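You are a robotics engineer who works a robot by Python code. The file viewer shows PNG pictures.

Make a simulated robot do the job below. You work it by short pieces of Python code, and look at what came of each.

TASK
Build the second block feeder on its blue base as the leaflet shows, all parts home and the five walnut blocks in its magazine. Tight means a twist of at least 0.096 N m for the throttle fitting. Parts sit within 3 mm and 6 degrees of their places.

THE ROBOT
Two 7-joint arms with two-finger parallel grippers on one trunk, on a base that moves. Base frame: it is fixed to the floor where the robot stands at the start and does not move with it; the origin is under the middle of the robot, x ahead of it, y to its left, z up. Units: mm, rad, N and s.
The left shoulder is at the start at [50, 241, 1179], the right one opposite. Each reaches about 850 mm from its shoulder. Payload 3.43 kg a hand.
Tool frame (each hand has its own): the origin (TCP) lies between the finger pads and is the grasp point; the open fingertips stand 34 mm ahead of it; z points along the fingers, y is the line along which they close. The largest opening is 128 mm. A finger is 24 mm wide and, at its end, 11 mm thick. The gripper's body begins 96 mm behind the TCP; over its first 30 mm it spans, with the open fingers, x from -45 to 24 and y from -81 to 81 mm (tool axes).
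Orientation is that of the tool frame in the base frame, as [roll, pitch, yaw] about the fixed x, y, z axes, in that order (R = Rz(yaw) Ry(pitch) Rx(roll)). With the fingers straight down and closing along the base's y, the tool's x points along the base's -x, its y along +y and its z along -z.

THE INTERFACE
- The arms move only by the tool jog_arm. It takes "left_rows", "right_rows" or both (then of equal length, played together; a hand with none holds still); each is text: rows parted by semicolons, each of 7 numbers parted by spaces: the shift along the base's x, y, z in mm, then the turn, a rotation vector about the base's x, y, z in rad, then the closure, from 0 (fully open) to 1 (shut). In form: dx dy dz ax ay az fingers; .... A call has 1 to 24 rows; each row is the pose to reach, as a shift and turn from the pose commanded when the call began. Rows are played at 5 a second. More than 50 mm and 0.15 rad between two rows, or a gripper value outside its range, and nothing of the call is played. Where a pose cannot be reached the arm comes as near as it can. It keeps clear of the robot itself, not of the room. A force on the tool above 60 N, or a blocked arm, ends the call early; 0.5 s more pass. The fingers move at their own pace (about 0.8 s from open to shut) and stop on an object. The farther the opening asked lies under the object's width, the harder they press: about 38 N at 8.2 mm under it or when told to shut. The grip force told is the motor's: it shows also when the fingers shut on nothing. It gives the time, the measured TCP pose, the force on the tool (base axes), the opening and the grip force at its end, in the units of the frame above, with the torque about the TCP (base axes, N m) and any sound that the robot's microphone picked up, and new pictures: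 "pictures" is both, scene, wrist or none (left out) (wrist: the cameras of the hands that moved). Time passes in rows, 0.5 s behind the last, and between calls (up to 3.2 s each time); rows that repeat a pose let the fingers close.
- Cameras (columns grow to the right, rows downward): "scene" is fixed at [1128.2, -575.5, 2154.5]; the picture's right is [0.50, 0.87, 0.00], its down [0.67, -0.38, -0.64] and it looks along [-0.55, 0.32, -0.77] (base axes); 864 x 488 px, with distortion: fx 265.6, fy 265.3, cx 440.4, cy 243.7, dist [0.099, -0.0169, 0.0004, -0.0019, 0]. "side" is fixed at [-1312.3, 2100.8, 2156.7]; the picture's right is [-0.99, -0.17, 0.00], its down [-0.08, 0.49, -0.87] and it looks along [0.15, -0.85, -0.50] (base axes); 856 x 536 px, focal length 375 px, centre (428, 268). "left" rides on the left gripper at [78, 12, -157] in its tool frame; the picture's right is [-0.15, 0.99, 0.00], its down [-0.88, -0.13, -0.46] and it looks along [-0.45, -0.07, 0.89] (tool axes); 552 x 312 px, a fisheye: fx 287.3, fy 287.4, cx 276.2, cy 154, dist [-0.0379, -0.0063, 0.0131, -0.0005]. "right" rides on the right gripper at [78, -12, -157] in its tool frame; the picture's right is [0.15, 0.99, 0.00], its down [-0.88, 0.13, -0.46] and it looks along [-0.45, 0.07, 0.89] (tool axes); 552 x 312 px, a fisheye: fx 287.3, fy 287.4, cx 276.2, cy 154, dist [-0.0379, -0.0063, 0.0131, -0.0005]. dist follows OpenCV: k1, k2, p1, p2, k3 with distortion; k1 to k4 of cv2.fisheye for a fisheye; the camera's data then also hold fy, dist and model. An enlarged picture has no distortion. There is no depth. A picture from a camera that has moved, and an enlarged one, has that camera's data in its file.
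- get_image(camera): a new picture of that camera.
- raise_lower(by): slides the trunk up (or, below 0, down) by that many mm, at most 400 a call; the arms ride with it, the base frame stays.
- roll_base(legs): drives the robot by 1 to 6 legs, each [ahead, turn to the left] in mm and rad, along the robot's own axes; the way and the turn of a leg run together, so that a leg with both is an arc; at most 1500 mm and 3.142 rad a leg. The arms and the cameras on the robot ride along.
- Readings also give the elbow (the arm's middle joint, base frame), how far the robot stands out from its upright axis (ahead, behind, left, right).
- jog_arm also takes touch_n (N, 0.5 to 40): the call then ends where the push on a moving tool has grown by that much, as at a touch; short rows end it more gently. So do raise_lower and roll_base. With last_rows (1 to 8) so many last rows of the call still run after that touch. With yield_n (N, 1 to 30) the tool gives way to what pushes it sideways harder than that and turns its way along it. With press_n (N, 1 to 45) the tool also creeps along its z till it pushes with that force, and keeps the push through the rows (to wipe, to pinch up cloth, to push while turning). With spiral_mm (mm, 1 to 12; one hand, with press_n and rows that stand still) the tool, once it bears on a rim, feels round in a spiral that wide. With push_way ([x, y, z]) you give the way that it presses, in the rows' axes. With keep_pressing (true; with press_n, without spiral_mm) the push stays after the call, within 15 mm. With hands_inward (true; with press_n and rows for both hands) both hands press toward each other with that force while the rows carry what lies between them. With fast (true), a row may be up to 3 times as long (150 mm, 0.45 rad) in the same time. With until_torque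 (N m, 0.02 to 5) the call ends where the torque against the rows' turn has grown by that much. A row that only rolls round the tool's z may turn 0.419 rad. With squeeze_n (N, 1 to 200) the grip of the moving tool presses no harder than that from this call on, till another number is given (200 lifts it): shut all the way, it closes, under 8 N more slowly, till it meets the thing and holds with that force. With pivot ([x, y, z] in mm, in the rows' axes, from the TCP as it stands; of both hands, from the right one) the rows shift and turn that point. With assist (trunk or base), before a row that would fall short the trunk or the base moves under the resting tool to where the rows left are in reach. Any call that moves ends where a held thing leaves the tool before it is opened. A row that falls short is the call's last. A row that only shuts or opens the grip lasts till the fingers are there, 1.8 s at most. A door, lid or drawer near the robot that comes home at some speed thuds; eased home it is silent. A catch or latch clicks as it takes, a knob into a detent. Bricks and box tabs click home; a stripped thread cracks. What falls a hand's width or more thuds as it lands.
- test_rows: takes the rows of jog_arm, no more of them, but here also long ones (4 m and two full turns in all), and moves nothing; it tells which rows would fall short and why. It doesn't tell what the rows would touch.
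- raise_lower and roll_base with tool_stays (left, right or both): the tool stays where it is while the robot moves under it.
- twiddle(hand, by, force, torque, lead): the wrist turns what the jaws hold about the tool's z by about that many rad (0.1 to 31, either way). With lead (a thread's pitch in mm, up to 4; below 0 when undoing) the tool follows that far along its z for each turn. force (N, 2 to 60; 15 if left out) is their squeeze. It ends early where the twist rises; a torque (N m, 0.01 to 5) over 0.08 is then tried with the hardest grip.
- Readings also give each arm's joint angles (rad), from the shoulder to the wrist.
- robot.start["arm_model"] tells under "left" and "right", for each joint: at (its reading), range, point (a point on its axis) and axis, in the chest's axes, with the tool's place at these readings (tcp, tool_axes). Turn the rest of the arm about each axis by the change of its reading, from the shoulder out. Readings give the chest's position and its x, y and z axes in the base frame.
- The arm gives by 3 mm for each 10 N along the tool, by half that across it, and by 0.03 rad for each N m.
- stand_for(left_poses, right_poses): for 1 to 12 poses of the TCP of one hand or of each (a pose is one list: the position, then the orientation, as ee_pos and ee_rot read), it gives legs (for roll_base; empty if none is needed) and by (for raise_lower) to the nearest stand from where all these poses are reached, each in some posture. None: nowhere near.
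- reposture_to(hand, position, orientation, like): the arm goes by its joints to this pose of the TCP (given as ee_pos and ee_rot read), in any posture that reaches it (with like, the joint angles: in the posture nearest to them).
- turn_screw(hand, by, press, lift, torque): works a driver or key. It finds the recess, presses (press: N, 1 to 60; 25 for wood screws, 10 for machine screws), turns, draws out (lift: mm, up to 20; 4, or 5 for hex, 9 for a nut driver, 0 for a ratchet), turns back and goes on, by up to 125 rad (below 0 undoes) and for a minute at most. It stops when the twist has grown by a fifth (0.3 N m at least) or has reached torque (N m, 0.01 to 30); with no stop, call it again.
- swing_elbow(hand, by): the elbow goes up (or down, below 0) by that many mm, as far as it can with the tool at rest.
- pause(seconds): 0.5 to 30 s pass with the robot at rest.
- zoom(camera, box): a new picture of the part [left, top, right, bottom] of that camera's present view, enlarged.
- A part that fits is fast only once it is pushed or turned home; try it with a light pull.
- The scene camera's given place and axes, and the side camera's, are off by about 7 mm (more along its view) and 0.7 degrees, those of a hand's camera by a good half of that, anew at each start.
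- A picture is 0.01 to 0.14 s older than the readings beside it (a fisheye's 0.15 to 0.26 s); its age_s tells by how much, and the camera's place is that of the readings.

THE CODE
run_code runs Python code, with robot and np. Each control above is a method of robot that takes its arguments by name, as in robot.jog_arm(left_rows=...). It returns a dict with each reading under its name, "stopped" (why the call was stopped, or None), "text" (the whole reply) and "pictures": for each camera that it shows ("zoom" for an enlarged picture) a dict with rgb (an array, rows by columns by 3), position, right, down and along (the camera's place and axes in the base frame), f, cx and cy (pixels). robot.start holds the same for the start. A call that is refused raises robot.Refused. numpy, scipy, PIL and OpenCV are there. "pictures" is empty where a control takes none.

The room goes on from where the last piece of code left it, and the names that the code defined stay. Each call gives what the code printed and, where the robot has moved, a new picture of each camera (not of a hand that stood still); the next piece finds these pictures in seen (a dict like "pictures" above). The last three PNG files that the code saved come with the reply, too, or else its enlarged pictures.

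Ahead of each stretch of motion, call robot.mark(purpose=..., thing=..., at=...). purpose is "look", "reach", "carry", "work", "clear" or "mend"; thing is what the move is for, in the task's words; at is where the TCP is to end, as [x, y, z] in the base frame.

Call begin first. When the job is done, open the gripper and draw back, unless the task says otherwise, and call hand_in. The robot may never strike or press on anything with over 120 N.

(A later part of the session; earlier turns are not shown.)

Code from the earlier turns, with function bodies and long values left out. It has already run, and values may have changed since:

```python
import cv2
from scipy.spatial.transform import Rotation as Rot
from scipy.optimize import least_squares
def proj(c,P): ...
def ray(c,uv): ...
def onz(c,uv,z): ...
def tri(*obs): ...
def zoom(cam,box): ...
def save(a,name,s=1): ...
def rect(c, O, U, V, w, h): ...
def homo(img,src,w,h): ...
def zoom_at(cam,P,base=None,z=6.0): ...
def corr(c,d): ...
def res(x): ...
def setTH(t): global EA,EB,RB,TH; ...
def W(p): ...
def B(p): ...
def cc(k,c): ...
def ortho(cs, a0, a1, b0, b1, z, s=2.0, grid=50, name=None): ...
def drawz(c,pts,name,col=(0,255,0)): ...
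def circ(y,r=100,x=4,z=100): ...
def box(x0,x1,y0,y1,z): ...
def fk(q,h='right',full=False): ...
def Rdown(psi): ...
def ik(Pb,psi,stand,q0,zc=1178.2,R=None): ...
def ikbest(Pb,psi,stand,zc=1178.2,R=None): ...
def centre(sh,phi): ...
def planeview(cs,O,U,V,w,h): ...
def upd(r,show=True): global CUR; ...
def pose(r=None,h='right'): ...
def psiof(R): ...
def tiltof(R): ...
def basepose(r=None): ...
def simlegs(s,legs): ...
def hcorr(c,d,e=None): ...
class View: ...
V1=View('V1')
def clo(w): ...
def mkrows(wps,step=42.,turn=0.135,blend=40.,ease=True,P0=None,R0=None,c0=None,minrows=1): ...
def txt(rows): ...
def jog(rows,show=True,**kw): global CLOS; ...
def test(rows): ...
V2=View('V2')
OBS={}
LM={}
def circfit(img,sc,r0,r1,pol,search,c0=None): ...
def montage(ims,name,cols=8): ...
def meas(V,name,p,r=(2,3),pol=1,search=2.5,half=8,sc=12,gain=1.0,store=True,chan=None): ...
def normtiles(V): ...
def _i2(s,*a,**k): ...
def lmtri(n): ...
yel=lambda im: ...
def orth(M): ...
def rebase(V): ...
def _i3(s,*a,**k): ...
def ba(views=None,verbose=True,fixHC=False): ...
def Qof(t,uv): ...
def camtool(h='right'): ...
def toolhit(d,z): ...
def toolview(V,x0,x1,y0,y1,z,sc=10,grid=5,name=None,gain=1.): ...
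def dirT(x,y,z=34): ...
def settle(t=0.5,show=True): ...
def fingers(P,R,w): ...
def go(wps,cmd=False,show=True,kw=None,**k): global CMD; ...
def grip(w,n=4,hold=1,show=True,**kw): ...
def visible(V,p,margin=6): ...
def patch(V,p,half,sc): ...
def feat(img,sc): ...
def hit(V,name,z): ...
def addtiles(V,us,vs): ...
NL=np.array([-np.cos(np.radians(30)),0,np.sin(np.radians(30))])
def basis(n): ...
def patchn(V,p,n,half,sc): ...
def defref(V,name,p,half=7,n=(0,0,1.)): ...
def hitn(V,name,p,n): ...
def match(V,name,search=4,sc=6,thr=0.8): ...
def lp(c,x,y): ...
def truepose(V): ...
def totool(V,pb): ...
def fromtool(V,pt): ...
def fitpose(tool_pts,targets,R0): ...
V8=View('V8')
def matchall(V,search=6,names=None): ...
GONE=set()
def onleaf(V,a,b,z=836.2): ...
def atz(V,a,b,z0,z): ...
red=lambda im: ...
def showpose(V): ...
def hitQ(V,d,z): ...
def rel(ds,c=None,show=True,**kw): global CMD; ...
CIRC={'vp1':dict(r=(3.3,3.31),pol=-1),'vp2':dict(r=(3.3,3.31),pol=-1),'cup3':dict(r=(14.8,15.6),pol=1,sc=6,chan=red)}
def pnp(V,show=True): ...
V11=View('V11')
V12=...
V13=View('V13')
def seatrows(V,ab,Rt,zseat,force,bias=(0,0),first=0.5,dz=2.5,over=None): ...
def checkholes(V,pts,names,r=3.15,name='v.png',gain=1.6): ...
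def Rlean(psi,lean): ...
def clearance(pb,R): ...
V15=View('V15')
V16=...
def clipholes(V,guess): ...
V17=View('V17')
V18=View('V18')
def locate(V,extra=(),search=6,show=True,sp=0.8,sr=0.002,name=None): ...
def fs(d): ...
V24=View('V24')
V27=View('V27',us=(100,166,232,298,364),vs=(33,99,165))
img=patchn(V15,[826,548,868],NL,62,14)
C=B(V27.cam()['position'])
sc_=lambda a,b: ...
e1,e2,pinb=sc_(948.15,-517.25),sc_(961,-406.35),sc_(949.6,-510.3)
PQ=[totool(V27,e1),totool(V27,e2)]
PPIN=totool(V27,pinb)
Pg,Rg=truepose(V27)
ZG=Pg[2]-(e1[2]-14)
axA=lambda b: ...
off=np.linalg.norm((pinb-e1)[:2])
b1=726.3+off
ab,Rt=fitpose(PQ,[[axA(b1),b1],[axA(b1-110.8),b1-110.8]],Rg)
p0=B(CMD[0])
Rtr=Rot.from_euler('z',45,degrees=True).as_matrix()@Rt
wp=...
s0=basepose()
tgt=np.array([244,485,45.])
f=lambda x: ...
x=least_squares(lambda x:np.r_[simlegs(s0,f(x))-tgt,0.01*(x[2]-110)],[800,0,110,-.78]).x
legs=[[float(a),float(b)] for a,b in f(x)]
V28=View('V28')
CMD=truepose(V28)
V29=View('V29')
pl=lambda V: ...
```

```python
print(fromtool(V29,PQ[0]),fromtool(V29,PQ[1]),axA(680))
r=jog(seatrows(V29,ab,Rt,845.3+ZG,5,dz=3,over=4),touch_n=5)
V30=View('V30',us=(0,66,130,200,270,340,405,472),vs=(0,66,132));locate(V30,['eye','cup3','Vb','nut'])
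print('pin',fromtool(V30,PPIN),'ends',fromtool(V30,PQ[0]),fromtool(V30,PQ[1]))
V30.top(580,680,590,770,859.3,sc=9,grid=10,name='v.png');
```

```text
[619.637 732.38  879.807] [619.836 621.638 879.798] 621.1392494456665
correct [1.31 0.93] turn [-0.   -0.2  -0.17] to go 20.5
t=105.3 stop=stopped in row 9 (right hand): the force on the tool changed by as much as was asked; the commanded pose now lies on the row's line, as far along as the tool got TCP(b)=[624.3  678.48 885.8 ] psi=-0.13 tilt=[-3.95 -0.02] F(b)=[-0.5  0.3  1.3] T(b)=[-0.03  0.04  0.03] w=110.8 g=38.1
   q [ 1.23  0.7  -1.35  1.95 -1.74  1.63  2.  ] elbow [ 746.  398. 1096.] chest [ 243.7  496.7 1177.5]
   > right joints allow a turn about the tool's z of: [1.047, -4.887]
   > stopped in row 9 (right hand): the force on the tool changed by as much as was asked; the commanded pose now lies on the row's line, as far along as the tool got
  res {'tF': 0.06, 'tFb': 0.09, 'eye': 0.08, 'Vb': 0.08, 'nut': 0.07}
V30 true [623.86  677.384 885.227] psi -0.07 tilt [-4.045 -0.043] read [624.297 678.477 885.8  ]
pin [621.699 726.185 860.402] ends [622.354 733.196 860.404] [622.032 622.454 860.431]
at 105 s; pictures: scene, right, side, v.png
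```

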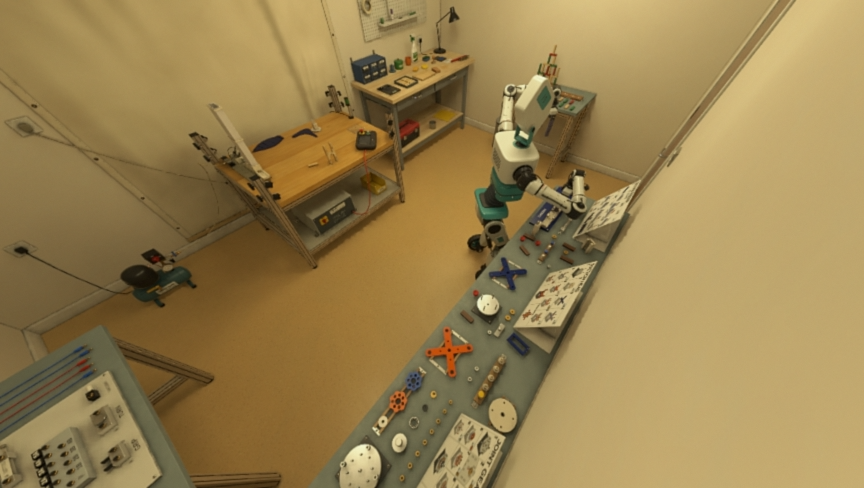

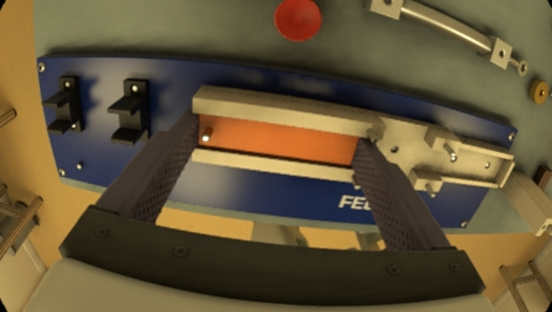

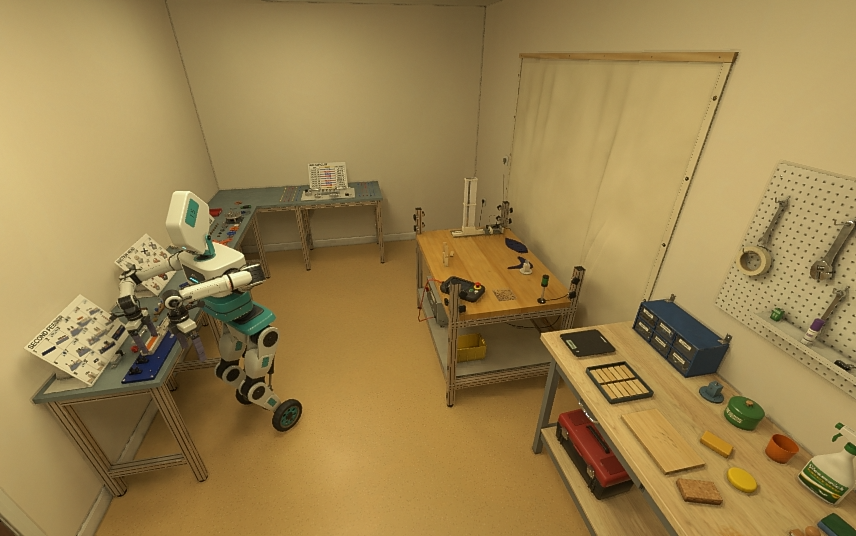

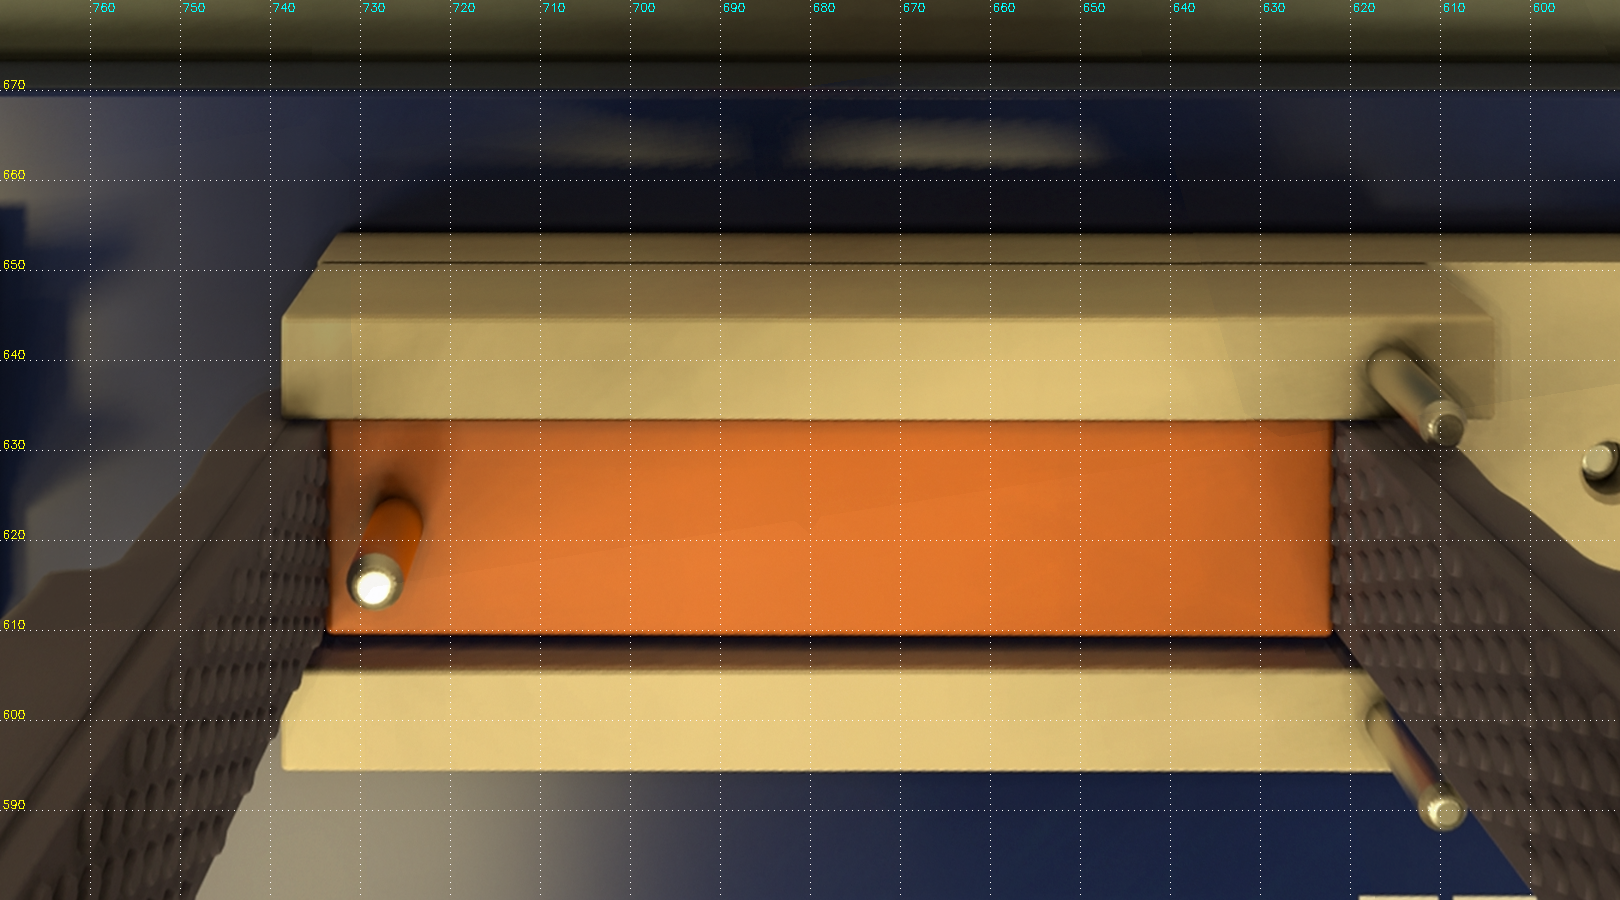

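```python
ba(verbose=True)
OBS.pop(('V8','port2'),None);ims=[]
for V in(V8,V17,V28,V13): 
    for n,p in(('port2',(731.6,619.8,841)),('port1',(727.2,503.7,841))):
        if visible(V,p) and (V.name,n) not in[('V8','port1'),('V13','port2')]: ims.append(meas(V,n,p,r=(3.3,3.8),pol=0,search=1.5)[1])
for k in[('V1','port1'),('V2','port1')]: OBS.pop(k,None)
montage(ims,'v2.png');c1,c2=lmtri('port1'),lmtri('port2');print(c1,c2,LM['eye'],np.linalg.norm(c1-c2))
cd=(c2-LM['eye'])[:2];cd/=np.linalg.norm(cd);cpsi=np.degrees(np.arctan2(cd[1],cd[0]));pc=LM['eye'][:2]+cd*94;print(cpsi,pc)
CMD=truepose(V30);p0=B(CMD[0]);PINB=fromtool(V30,PPIN)
robot.mark(purpose='clear',thing='orange pusher',at=list(W([p0[0],p0[1],925])))
grip(119,n=1,hold=0,show=False)
robot.mark(purpose='reach',thing='air cylinder',at=list(W([*pc,857.6])))
go([((p0[0],p0[1],935),None,119),((pc[0]-15,pc[1]+15,935),cpsi-10,40),((*pc,893),cpsi,34)],cmd=True,blend=[18,25])
settle()
V31=View('V31');locate(V31,['eye','nut','cup3'])
V31.top(590,790,430,750,841,sc=5,grid=10,name='v.png');
```

```text
HC [-0.689 -2.964  1.604] [ 0.151 -0.161 -0.293] sd [0.17  0.178 0.315] [0.041 0.04  0.042] rms 0.061
  V18 [-0.431  0.368 -0.061] [0.107 0.036 0.047]
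  V19 [0.243 0.643 1.012] [-0.017 -0.043  0.066]
  V20 [ 0.027 -0.112  0.095] [-0.128 -0.034 -0.085]
  V21 [-0.487  0.011 -0.749] [-0.031 -0.007  0.048]
  V22 [ 0.047  0.887 -0.048] [0.031 0.059 0.   ]
  V23 [ 0.059 -0.306 -0.181] [ 0.004 -0.054  0.001]
  V24 [-0.555  0.612 -0.203] [ 0.1    0.082 -0.02 ]
  V28 [-1.207 -0.04  -0.678] [ 0.026 -0.015  0.059]
  V29 [-0.09  -1.051 -0.312] [ 0.054 -0.005  0.017]
  V30 [-0.188 -0.956 -0.493] [-0.03   0.067  0.04 ]
  worst [('V2', 'gH1', 0.31), ('V1', 'k2a', 0.18), ('V2', 'Va', 0.17), ('V1', 'spc', 0.17), ('V1', 'fa', 0.16)]
[726.523 503.88  841.788] [730.863 619.596 841.756] [725.002 460.241 833.726] 115.79722540747377
87.89357918406978 [728.457 554.177]
t=109.6 stop=None TCP(b)=[730.12 555.06 893.6 ] psi=87.87 tilt=[ 0.08 -0.18] F(b)=[0.  0.3 0.6] T(b)=[-0.01 -0.04 -0.01] w=38.9 g=0.1
   q [ 1.2   1.18 -1.3   2.07 -1.73  1.58  0.13] elbow [ 734.  254. 1130.] chest [ 243.7  496.6 1177.5]
   > right joints allow a turn about the tool's z of: [2.793, -3.142]
t=110.1 stop=None TCP(b)=[730.27 554.89 893.8 ] psi=87.87 tilt=[ 0.08 -0.18] F(b)=[-0.4 -0.4  0.2] T(b)=[-0.01 -0.01  0.03] w=34.0 g=0.1
   q [ 1.2   1.18 -1.3   2.08 -1.73  1.58  0.13] elbow [ 739.  254. 1131.] chest [ 243.7  496.6 1177.5]
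  res {'tF': 0.06, 'tE': 0.02, 'tD': 0.02, 'tR': 0.02, 't2': 0.08, 'fa': 0.05, 'fb': 0.01, 'fc': 0.05, 'fd': 0.05, 'fe': 0.01, 'tFb': 0.1, 'fg': 0.07, 'fi': 0.04, 'eye': 0.05}
V31 true [729.751 554.514 893.661] psi 87.88 tilt [ 0.005 -0.194] read [730.275 554.893 893.8  ]
at 110 s; pictures: scene, right, side, v2.png, v.png
```

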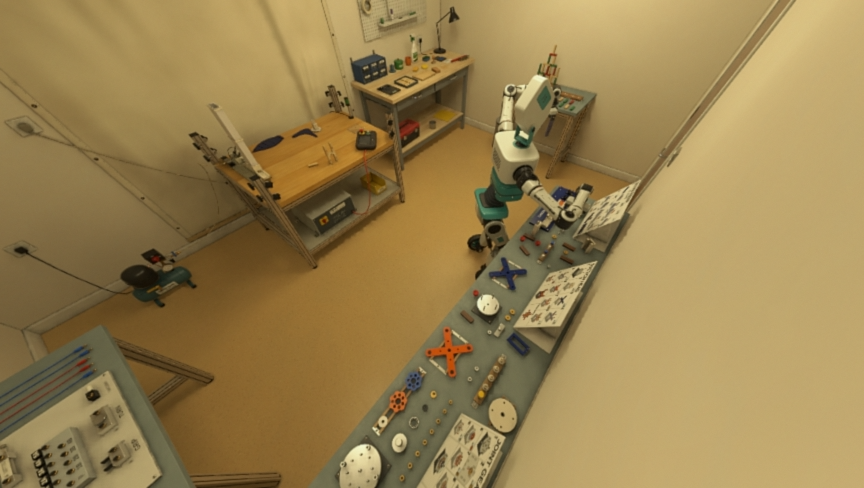

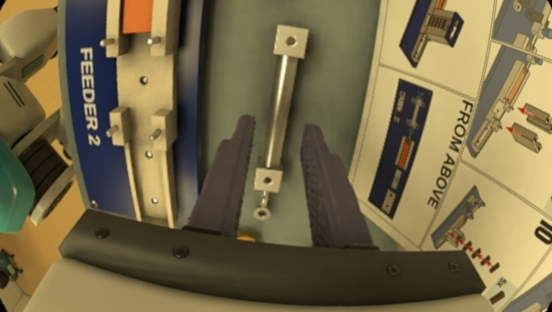

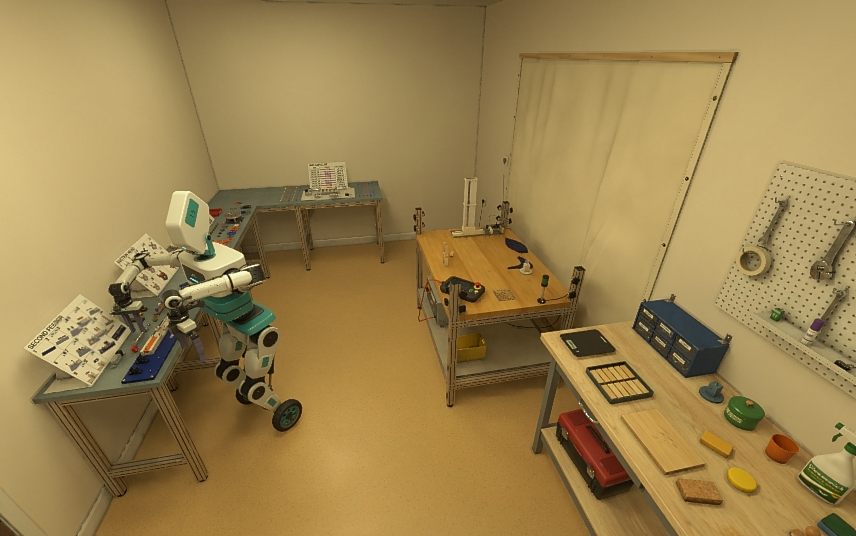

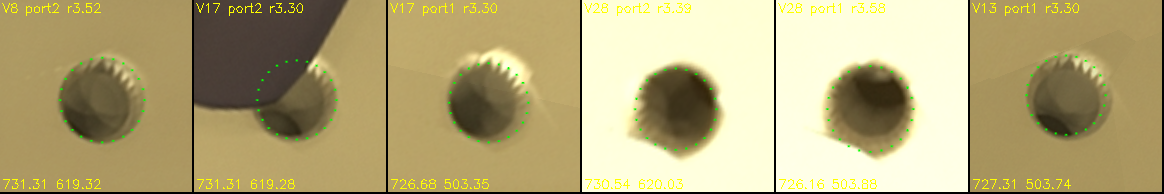

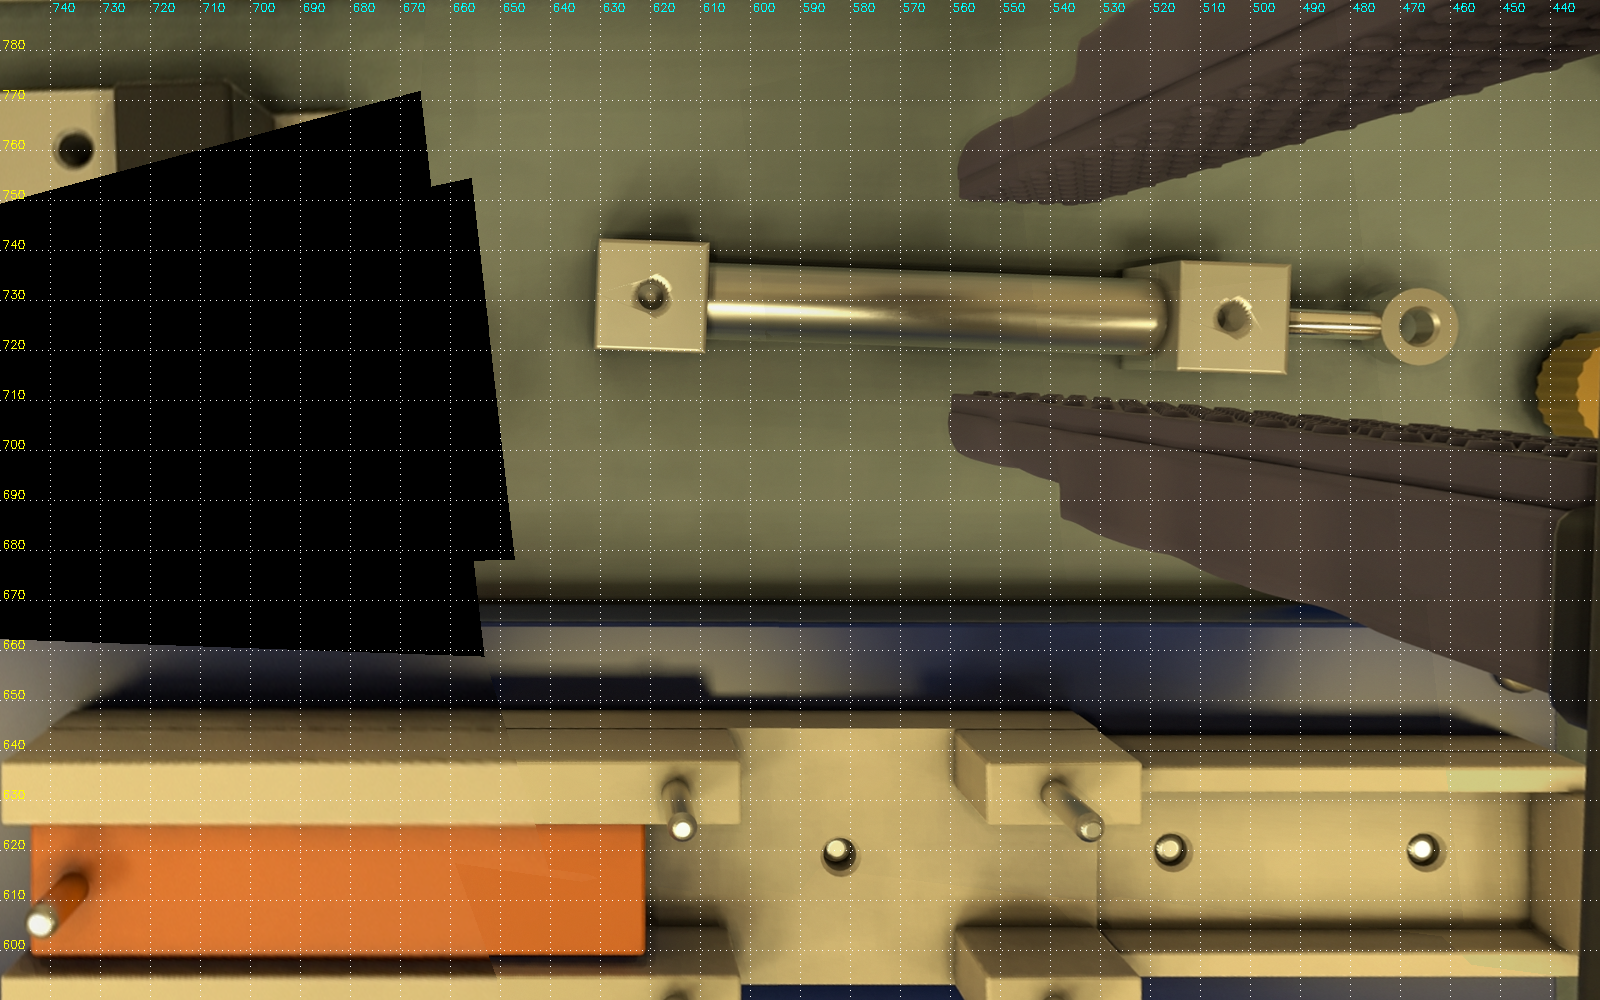

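```python
CMD=truepose(V31)
r=go([((*pc,857.5),cpsi,34)],cmd=True,step=12,kw=dict(touch_n=4))
if not r['stopped']:
    grip(0,n=2,hold=2)
    V32=View('V32');GONE.add('eye');locate(V32,[])
    V32.top(700,760,445,645,842,sc=8,grid=5,name='v.png');
ims=[]
for V in(V30,V31): ims.append(meas(V,'ppin',(621.8,726.2,871.2),r=(2.8,3.2),pol=0,search=1.5)[1])
print('pusher pin',lmtri('ppin'))
for n,p in(('m1',(640.3,616.6)),('m2',(602,616.6)),('m3',(640.3,548.8)),('m4',(602,548.8))):
    for V in(V13,V29,V30,V31,V18):
        if visible(V,(*p,876)): ims.append(meas(V,n,(*p,876),r=(2.3,2.7),pol=0,search=2)[1])
montage(ims,'v2.png',8)
```

```text
t=112.1 stop=None TCP(b)=[727.9  554.83 857.1 ] psi=87.87 tilt=[-0.04 -0.17] F(b)=[0.3 0.5 0.1] T(b)=[0.01 0.02 0.01] w=34.0 g=0.1
   q [ 1.12  1.17 -1.33  2.05 -1.8   1.5   0.13] elbow [ 737.  256. 1123.] chest [ 243.7  496.6 1177.5]
   > right joints allow a turn about the tool's z of: [2.793, -3.142]
t=113.7 stop=None TCP(b)=[728.15 554.09 858.  ] psi=87.87 tilt=[ 0.08 -0.18] F(b)=[ 0.4  0.  -0.1] T(b)=[ 0.   -0.02  0.02] w=14.5 g=38.2
   q [ 1.13  1.17 -1.33  2.05 -1.8   1.5   0.13] elbow [ 737.  256. 1123.] chest [ 243.7  496.6 1177.5]
   > right joints allow a turn about the tool's z of: [2.793, -3.142]
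  res {'tF': 0.05, 'tE': 0.03, 'tD': 0.05, 'tR': 0.02, 't2': 0.08, 'fa': 0.01, 'fb': 0.01, 'fc': 0.03, 'fd': 0.02, 'fe': 0.03, 'tFb': 0.1, 'fg': 0.04, 'fi': 0.07}
V32 true [728.045 554.26  858.295] psi 87.85 tilt [-0.009 -0.181] read [728.154 554.093 858.   ]
pusher pin [622.353 726.158 870.615]
at 114 s; pictures: scene, right, side, v.png, v2.png
```

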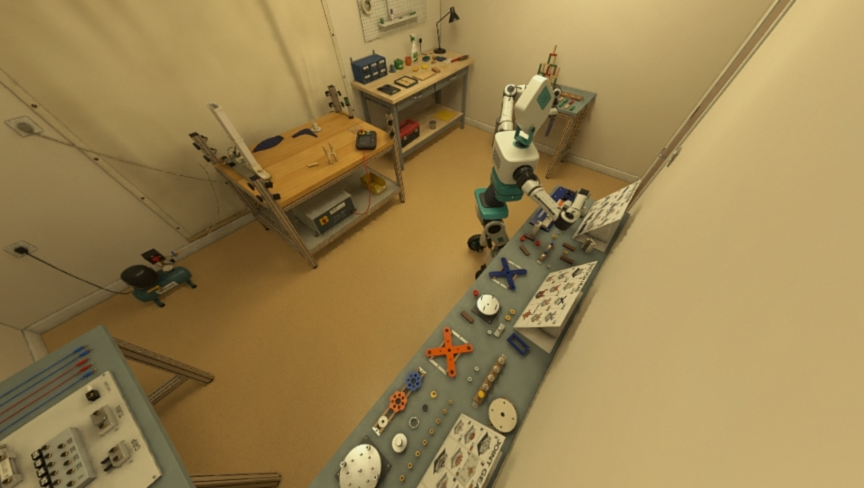

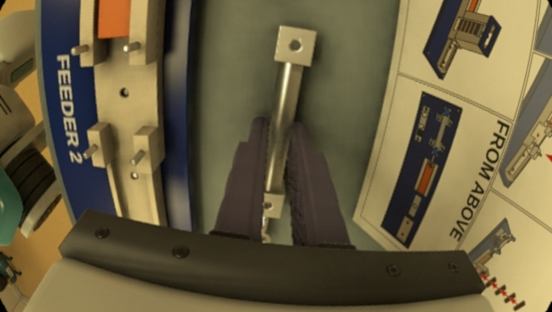

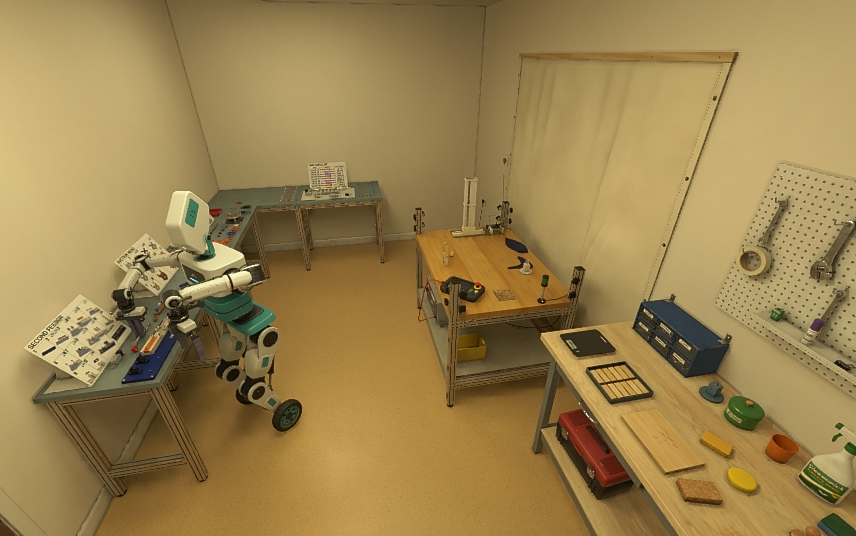

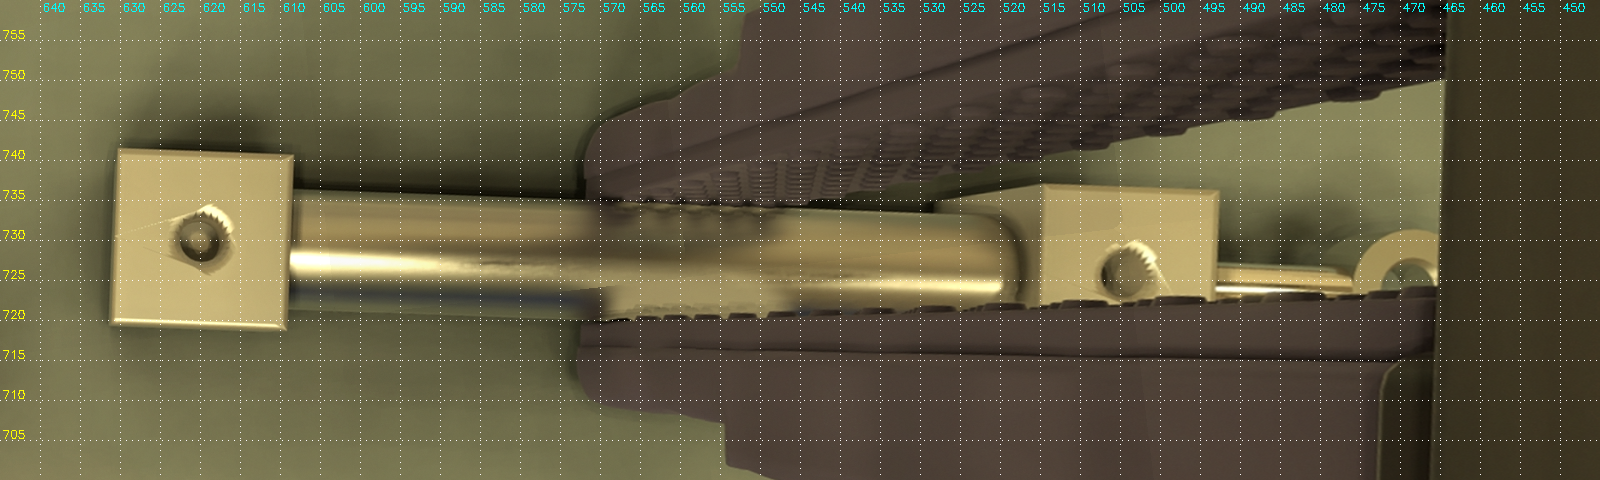

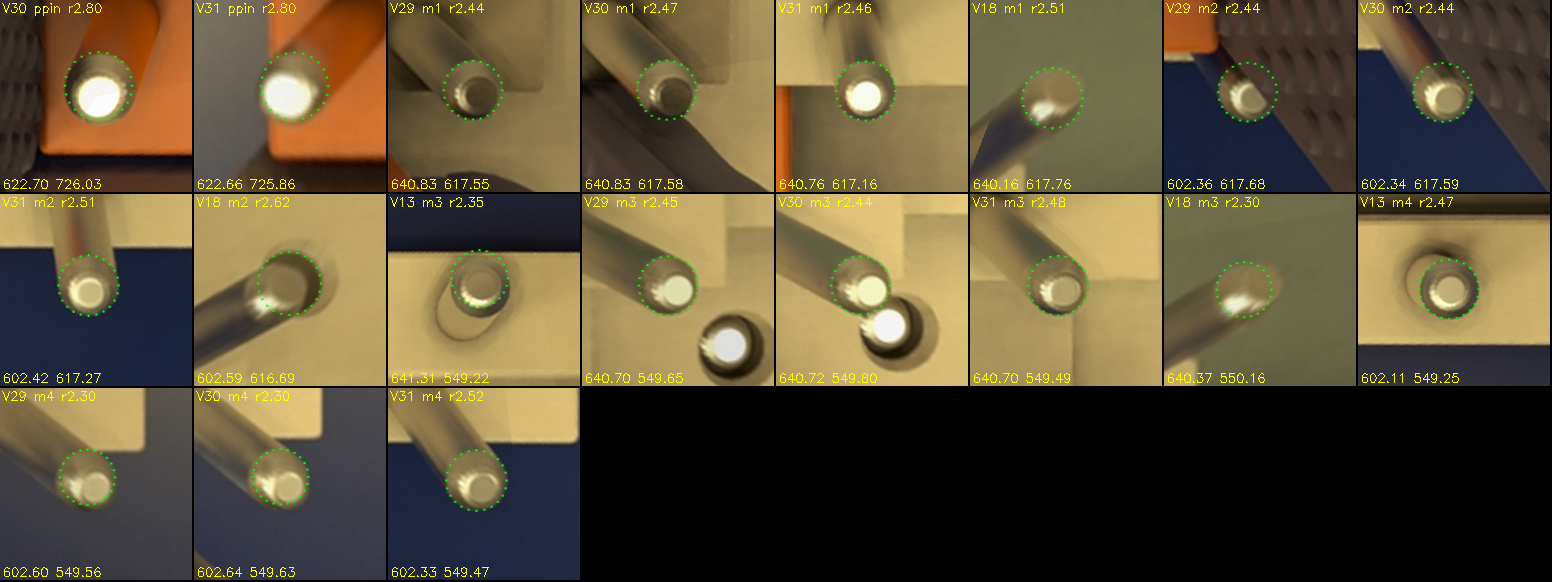

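```python
OBS.pop(('V18','m2'),None)
for n in('m1','m2','m3','m4','ppin'): LM[n]=lmtri(n);print(n,LM[n])
for n in('m1','m2','m3','m4'): CIRC[n]=dict(r=(2.35,2.6),pol=0,search=1.5)
CQ=[totool(V32,[730.07,619.75,842]),totool(V32,[725.6,504.05,842])];CEYE=totool(V32,[723.93,460.42,833.8])
Pg,Rg=truepose(V32);ZC=Pg[2]-831.0
kc1=(LM['C1a']+LM['C1b'])/2;kc2=(LM['C2a']+LM['C2b'])/2;km=(kc1+kc2)/2;kd=(kc1-kc2)/np.linalg.norm(kc1-kc2);L=np.linalg.norm(CQ[0]-CQ[1])
ab,Rt=fitpose(CQ,[km+kd*L/2,km-kd*L/2],Rg);print(km,L,ab,psiof(Rt),'eye to',ab+B(Rt@CEYE)[:2])
CMD=(Pg,Rg);p0=B(Pg)
robot.mark(purpose='carry',thing='air cylinder into its clips, eye on the pusher pin',at=list(W([*ab,863.5+ZC])))
go([((p0[0],p0[1]+5,930),None,None),((ab[0]+6,ab[1]-10,945),Rt,None),((*ab,884.5+ZC),Rt,None)],cmd=True,blend=[45,25],step=38)
settle()
V33=View('V33');locate(V33,['Va','Vb','vp1','vp2','cup3'])
print([fromtool(V33,q) for q in CQ],fromtool(V33,CEYE))
def sq(V,c,h=11,dz=0): return np.array([fromtool(V,c+[x,y,dz]) for x,y in((h,h),(h,-h),(-h,-h),(-h,h),(h,h))])
V33.top(560,690,700,920,870.5,sc=7,grid=10,name='v.png',gain=1.4,lines=[sq(V33,q) for q in CQ]);
```

```text
m1 [640.564 617.237 875.453]
m2 [601.666 617.171 874.947]
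m3 [640.783 549.455 875.795]
m4 [602.147 549.163 875.471]
ppin [622.353 726.158 870.615]
[621.602 828.059 841.748] 115.78631568540386 [622.096 820.432] 89.98359176557246 eye to [621.483 726.504]
t=116.3 stop=None TCP(b)=[622.27 821.26 910.9 ] psi=89.77 tilt=[-0.15  0.17] F(b)=[ 0.3  0.4 -2.2] T(b)=[-0.01  0.06  0.03] w=14.5 g=37.8
   q [ 1.39  0.26 -1.4   1.4  -1.77  1.66  0.34] elbow [ 702.  530. 1120.] chest [ 243.1  494.9 1174.1]
   > right joints allow a turn about the tool's z of: [2.793, -3.316]
t=116.8 stop=None TCP(b)=[622.45 819.48 909.8 ] psi=89.77 tilt=[-0.15  0.17] F(b)=[-0.4  0.5 -0.6] T(b)=[-0.03  0.    0.  ] w=14.5 g=37.7
   q [ 1.39  0.26 -1.4   1.41 -1.77  1.66  0.35] elbow [ 702.  530. 1120.] chest [ 243.   494.9 1174.1]
  res {'fh': 0.03, 'Va': 0.08, 'Vb': 0.08, 'vp1': 0.11, 'vp2': 0.07}
V33 true [621.374 820.181 910.532] psi 89.82 tilt [-0.114  0.2  ] read [622.453 819.484 909.8  ]
[array([621.114, 885.809, 894.673]), array([620.625, 770.026, 893.905])] [620.441 726.42  885.415]
at 117 s; pictures: scene, right, side, v.png
```

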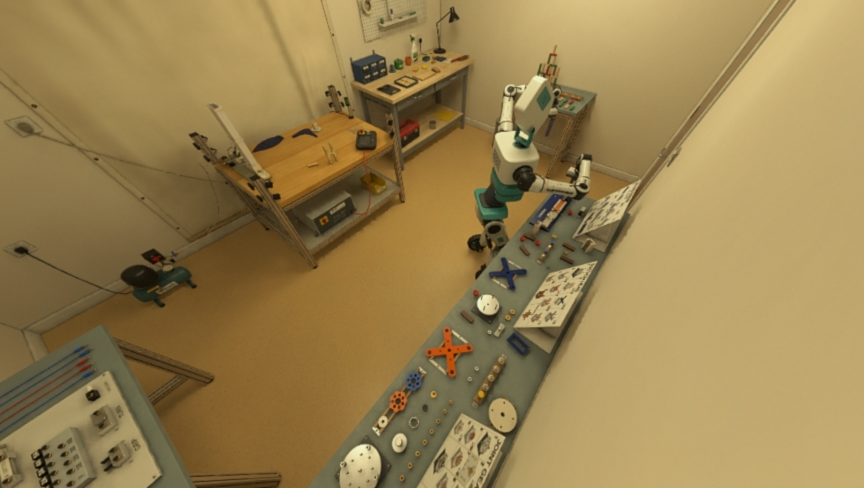

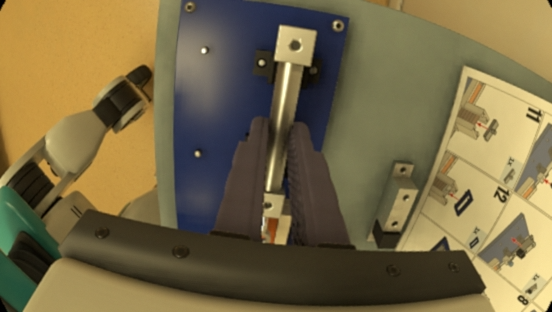

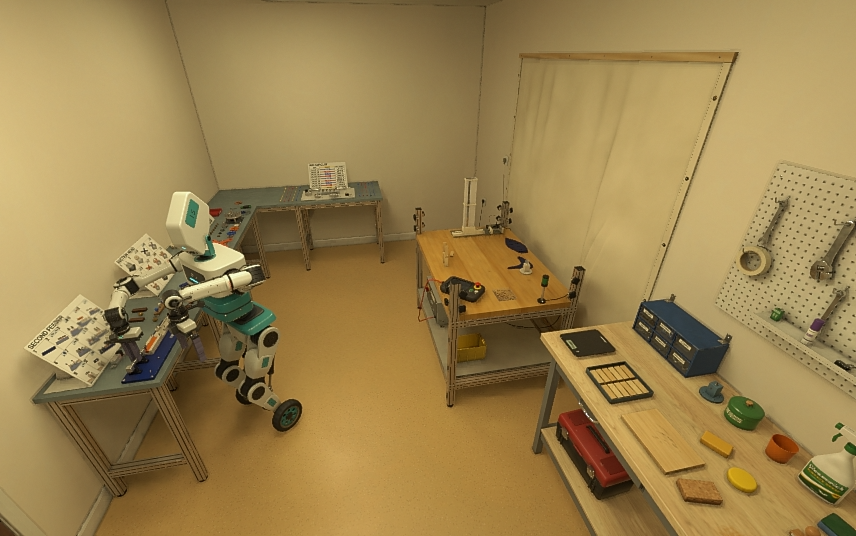

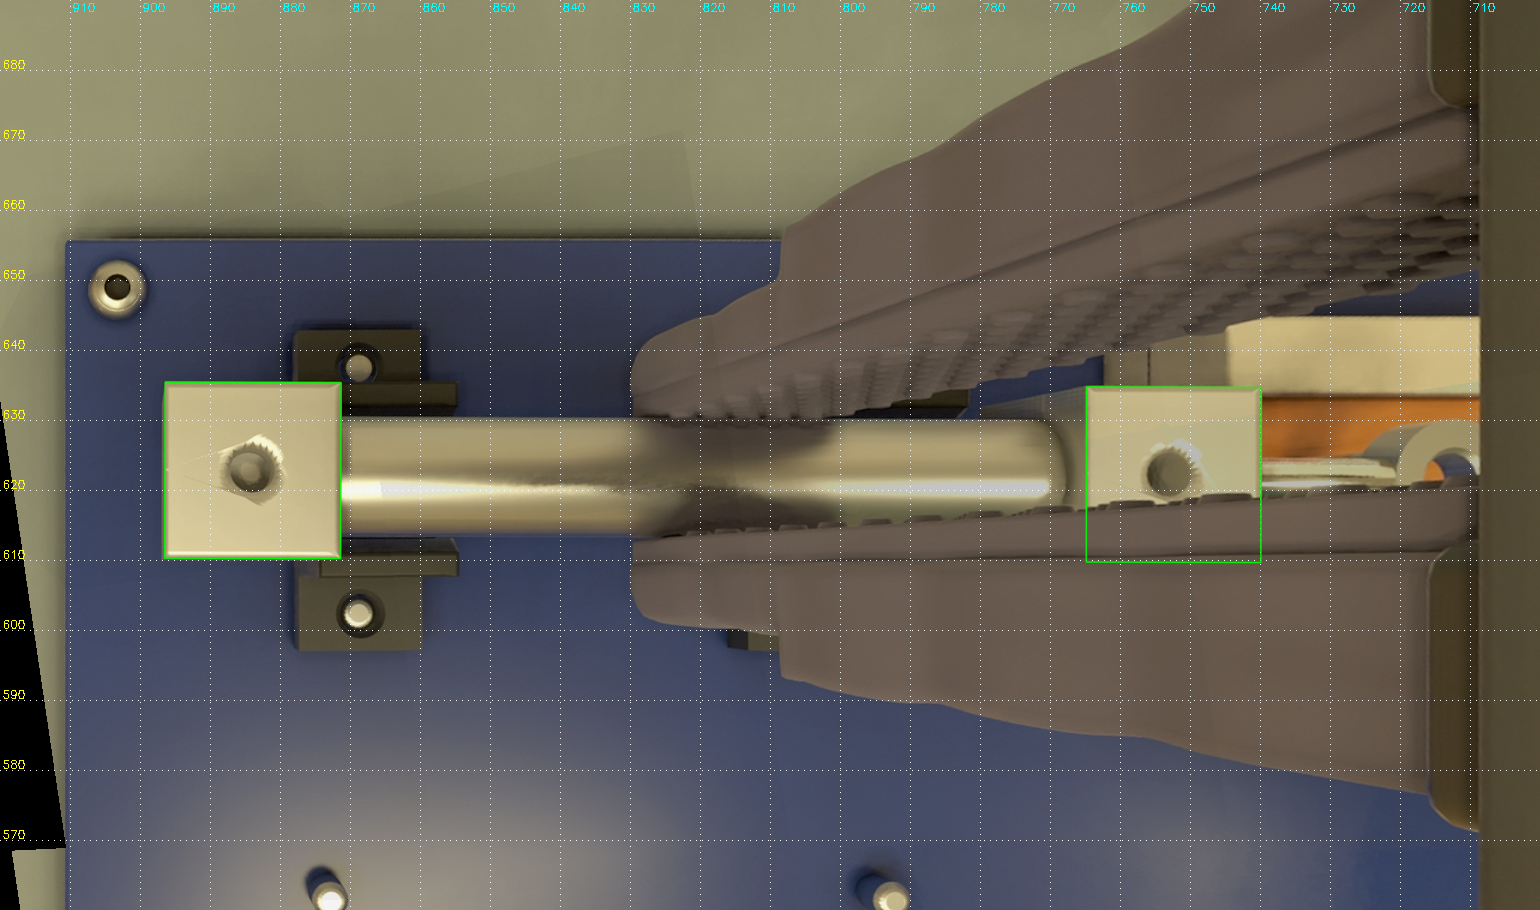

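```python
robot.mark(purpose='work',thing='snap the air cylinder into its clips',at=list(W([*ab,863.5+ZC])))
r=jog(seatrows(V33,ab,Rt,863.5+ZC,8,bias=(0.2,0),dz=2.5,over=4),touch_n=8)
V34=View('V34',us=(130,200,270,340,405),vs=(0,66,132,190));locate(V34,['Va','Vb','vp1','vp2'])
print([fromtool(V34,q) for q in CQ],fromtool(V34,CEYE))
V34.top(590,660,700,920,870.5,sc=7,grid=10,name='v.png',gain=1.4,lines=[sq(V34,q) for q in CQ]);
```

```text
correct [0.92 0.25] turn [-0.38 -0.11  0.17] to go 19.7
t=119.8 stop=stopped in row 11 (right hand): the force on the tool changed by as much as was asked; the commanded pose now lies on the row's line, as far along as the tool got TCP(b)=[623.57 820.45 890.7 ] psi=90.22 tilt=[-0.26  0.29] F(b)=[-1.4 -3.5  0.8] T(b)=[0.08 0.11 0.02] w=14.5 g=38.0
   q [ 1.36  0.26 -1.42  1.4  -1.79  1.63  0.33] elbow [ 703.  529. 1114.] chest [ 242.7  494.5 1174.1]
   > right joints allow a turn about the tool's z of: [2.793, -3.316]
   > heard: snap
   > stopped in row 11 (right hand): the force on the tool changed by as much as was asked; the commanded pose now lies on the row's line, as far along as the tool got
  res {'fh': 0.06, 'Va': 0.01, 'Vb': 0.04, 'vp1': 0.05}
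V34 true [622.139 820.235 891.022] psi 90.22 tilt [-0.272  0.272] read [623.569 820.451 890.7  ]
[array([621.373, 885.879, 875.249]), array([621.698, 770.097, 874.333])] [621.797 726.501 865.787]
at 120 s; pictures: scene, right, side, v.png
```

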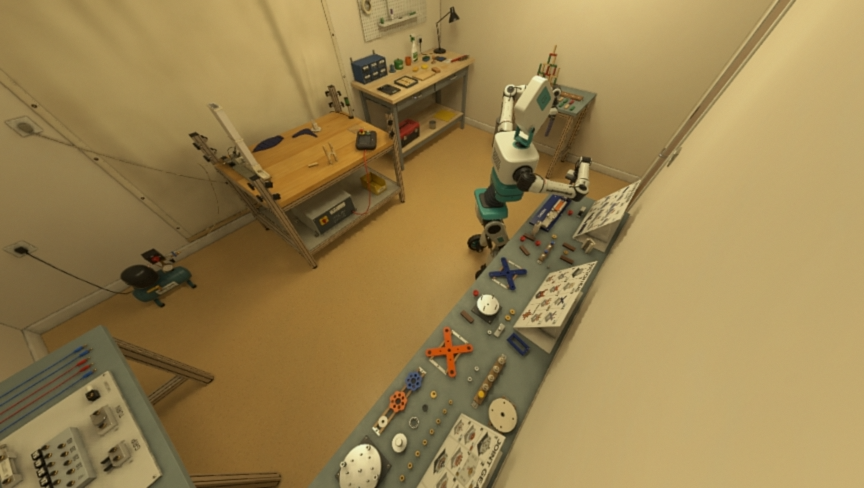

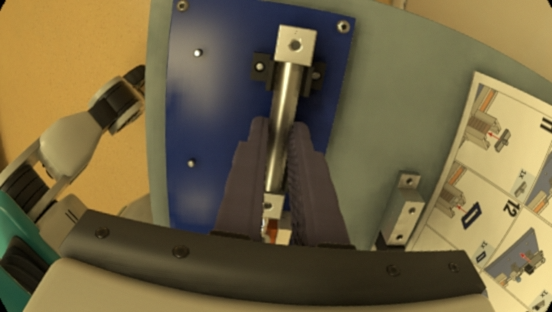

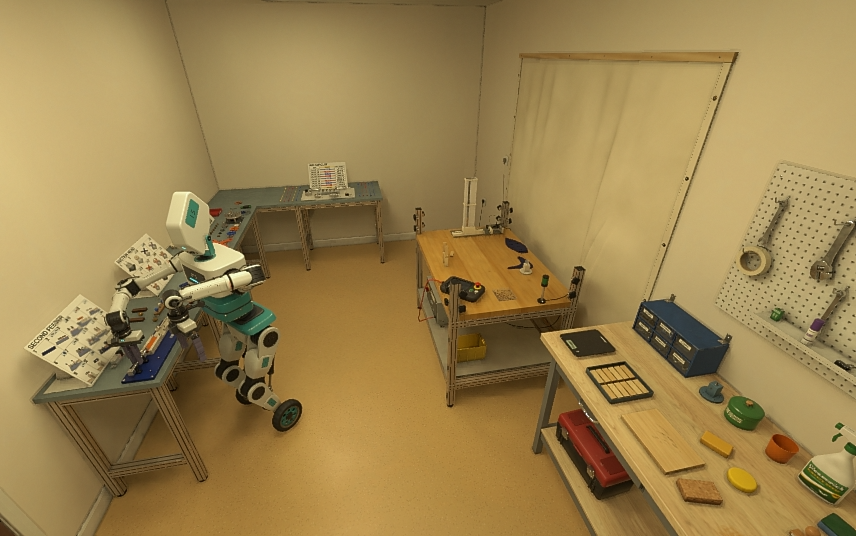

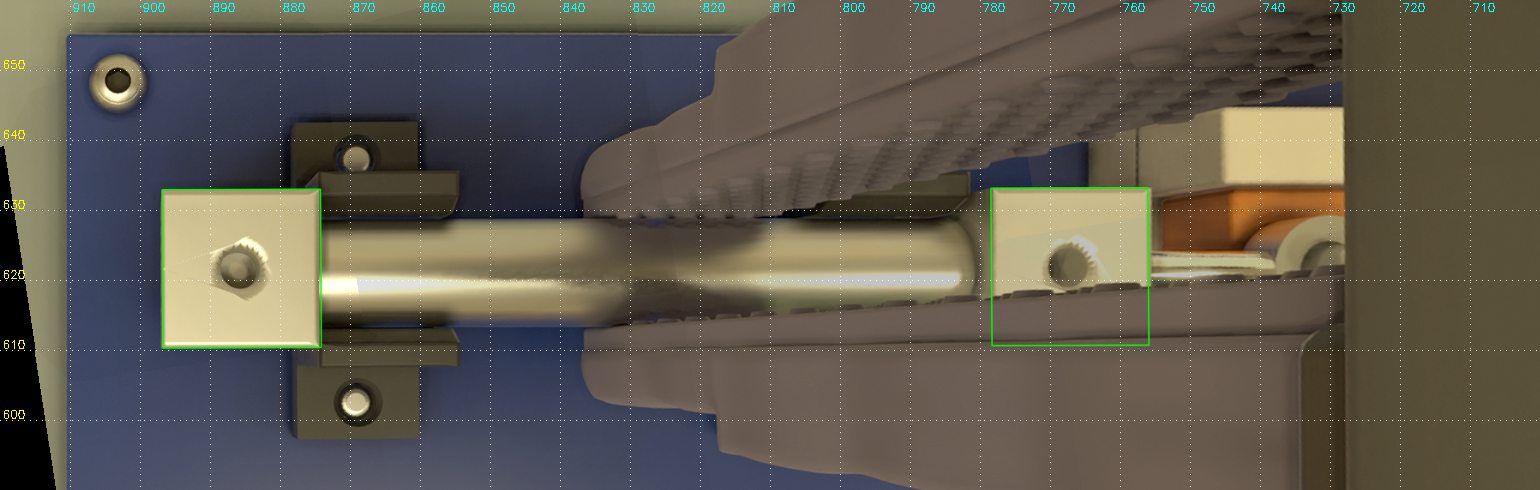

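```python
def sideview(V,a,b0,b1,z0,z1,sc=5,grid=10,gain=1.):
    w=int((b1-b0)*sc);h=int((z1-z0)*sc);ii,jj=np.meshgrid(np.arange(w),np.arange(h))
    out=np.ascontiguousarray(V.sample(W(np.c_[np.full(w*h,a),b1-ii.ravel()/sc,z1-jj.ravel()/sc])).reshape(h,w,3))
    if gain!=1: out=(255*(out/255.)**(1/gain)).astype(np.uint8)
    for z in np.arange(np.ceil(z0/grid)*grid,z1,grid):
        y=int(round((z1-z)*sc))
        if y<h: out[y,::6]=255;cv2.putText(out,'%g'%z,(2,y-2),0,0.38,(255,255,0),1)
    for b in np.arange(np.ceil(b0/grid)*grid,b1,grid):
        x=int(round((b1-b)*sc))
        if x<w: out[::6,x]=255;cv2.putText(out,'%g'%b,(x+2,11),0,0.38,(0,255,255),1)
    return out
montage([V.top(700,755,180,375,862,sc=4.4,grid=10) for V in(V2,V28,V11,V12,V15,V16,V24,V1)],'v.png',2)
montage([sideview(V,727,180,375,810,890,sc=4.4) for V in(V11,V12,V2,V1)],'v2.png',2)
```

```text
at 120 s; pictures: v.png, v2.png
```

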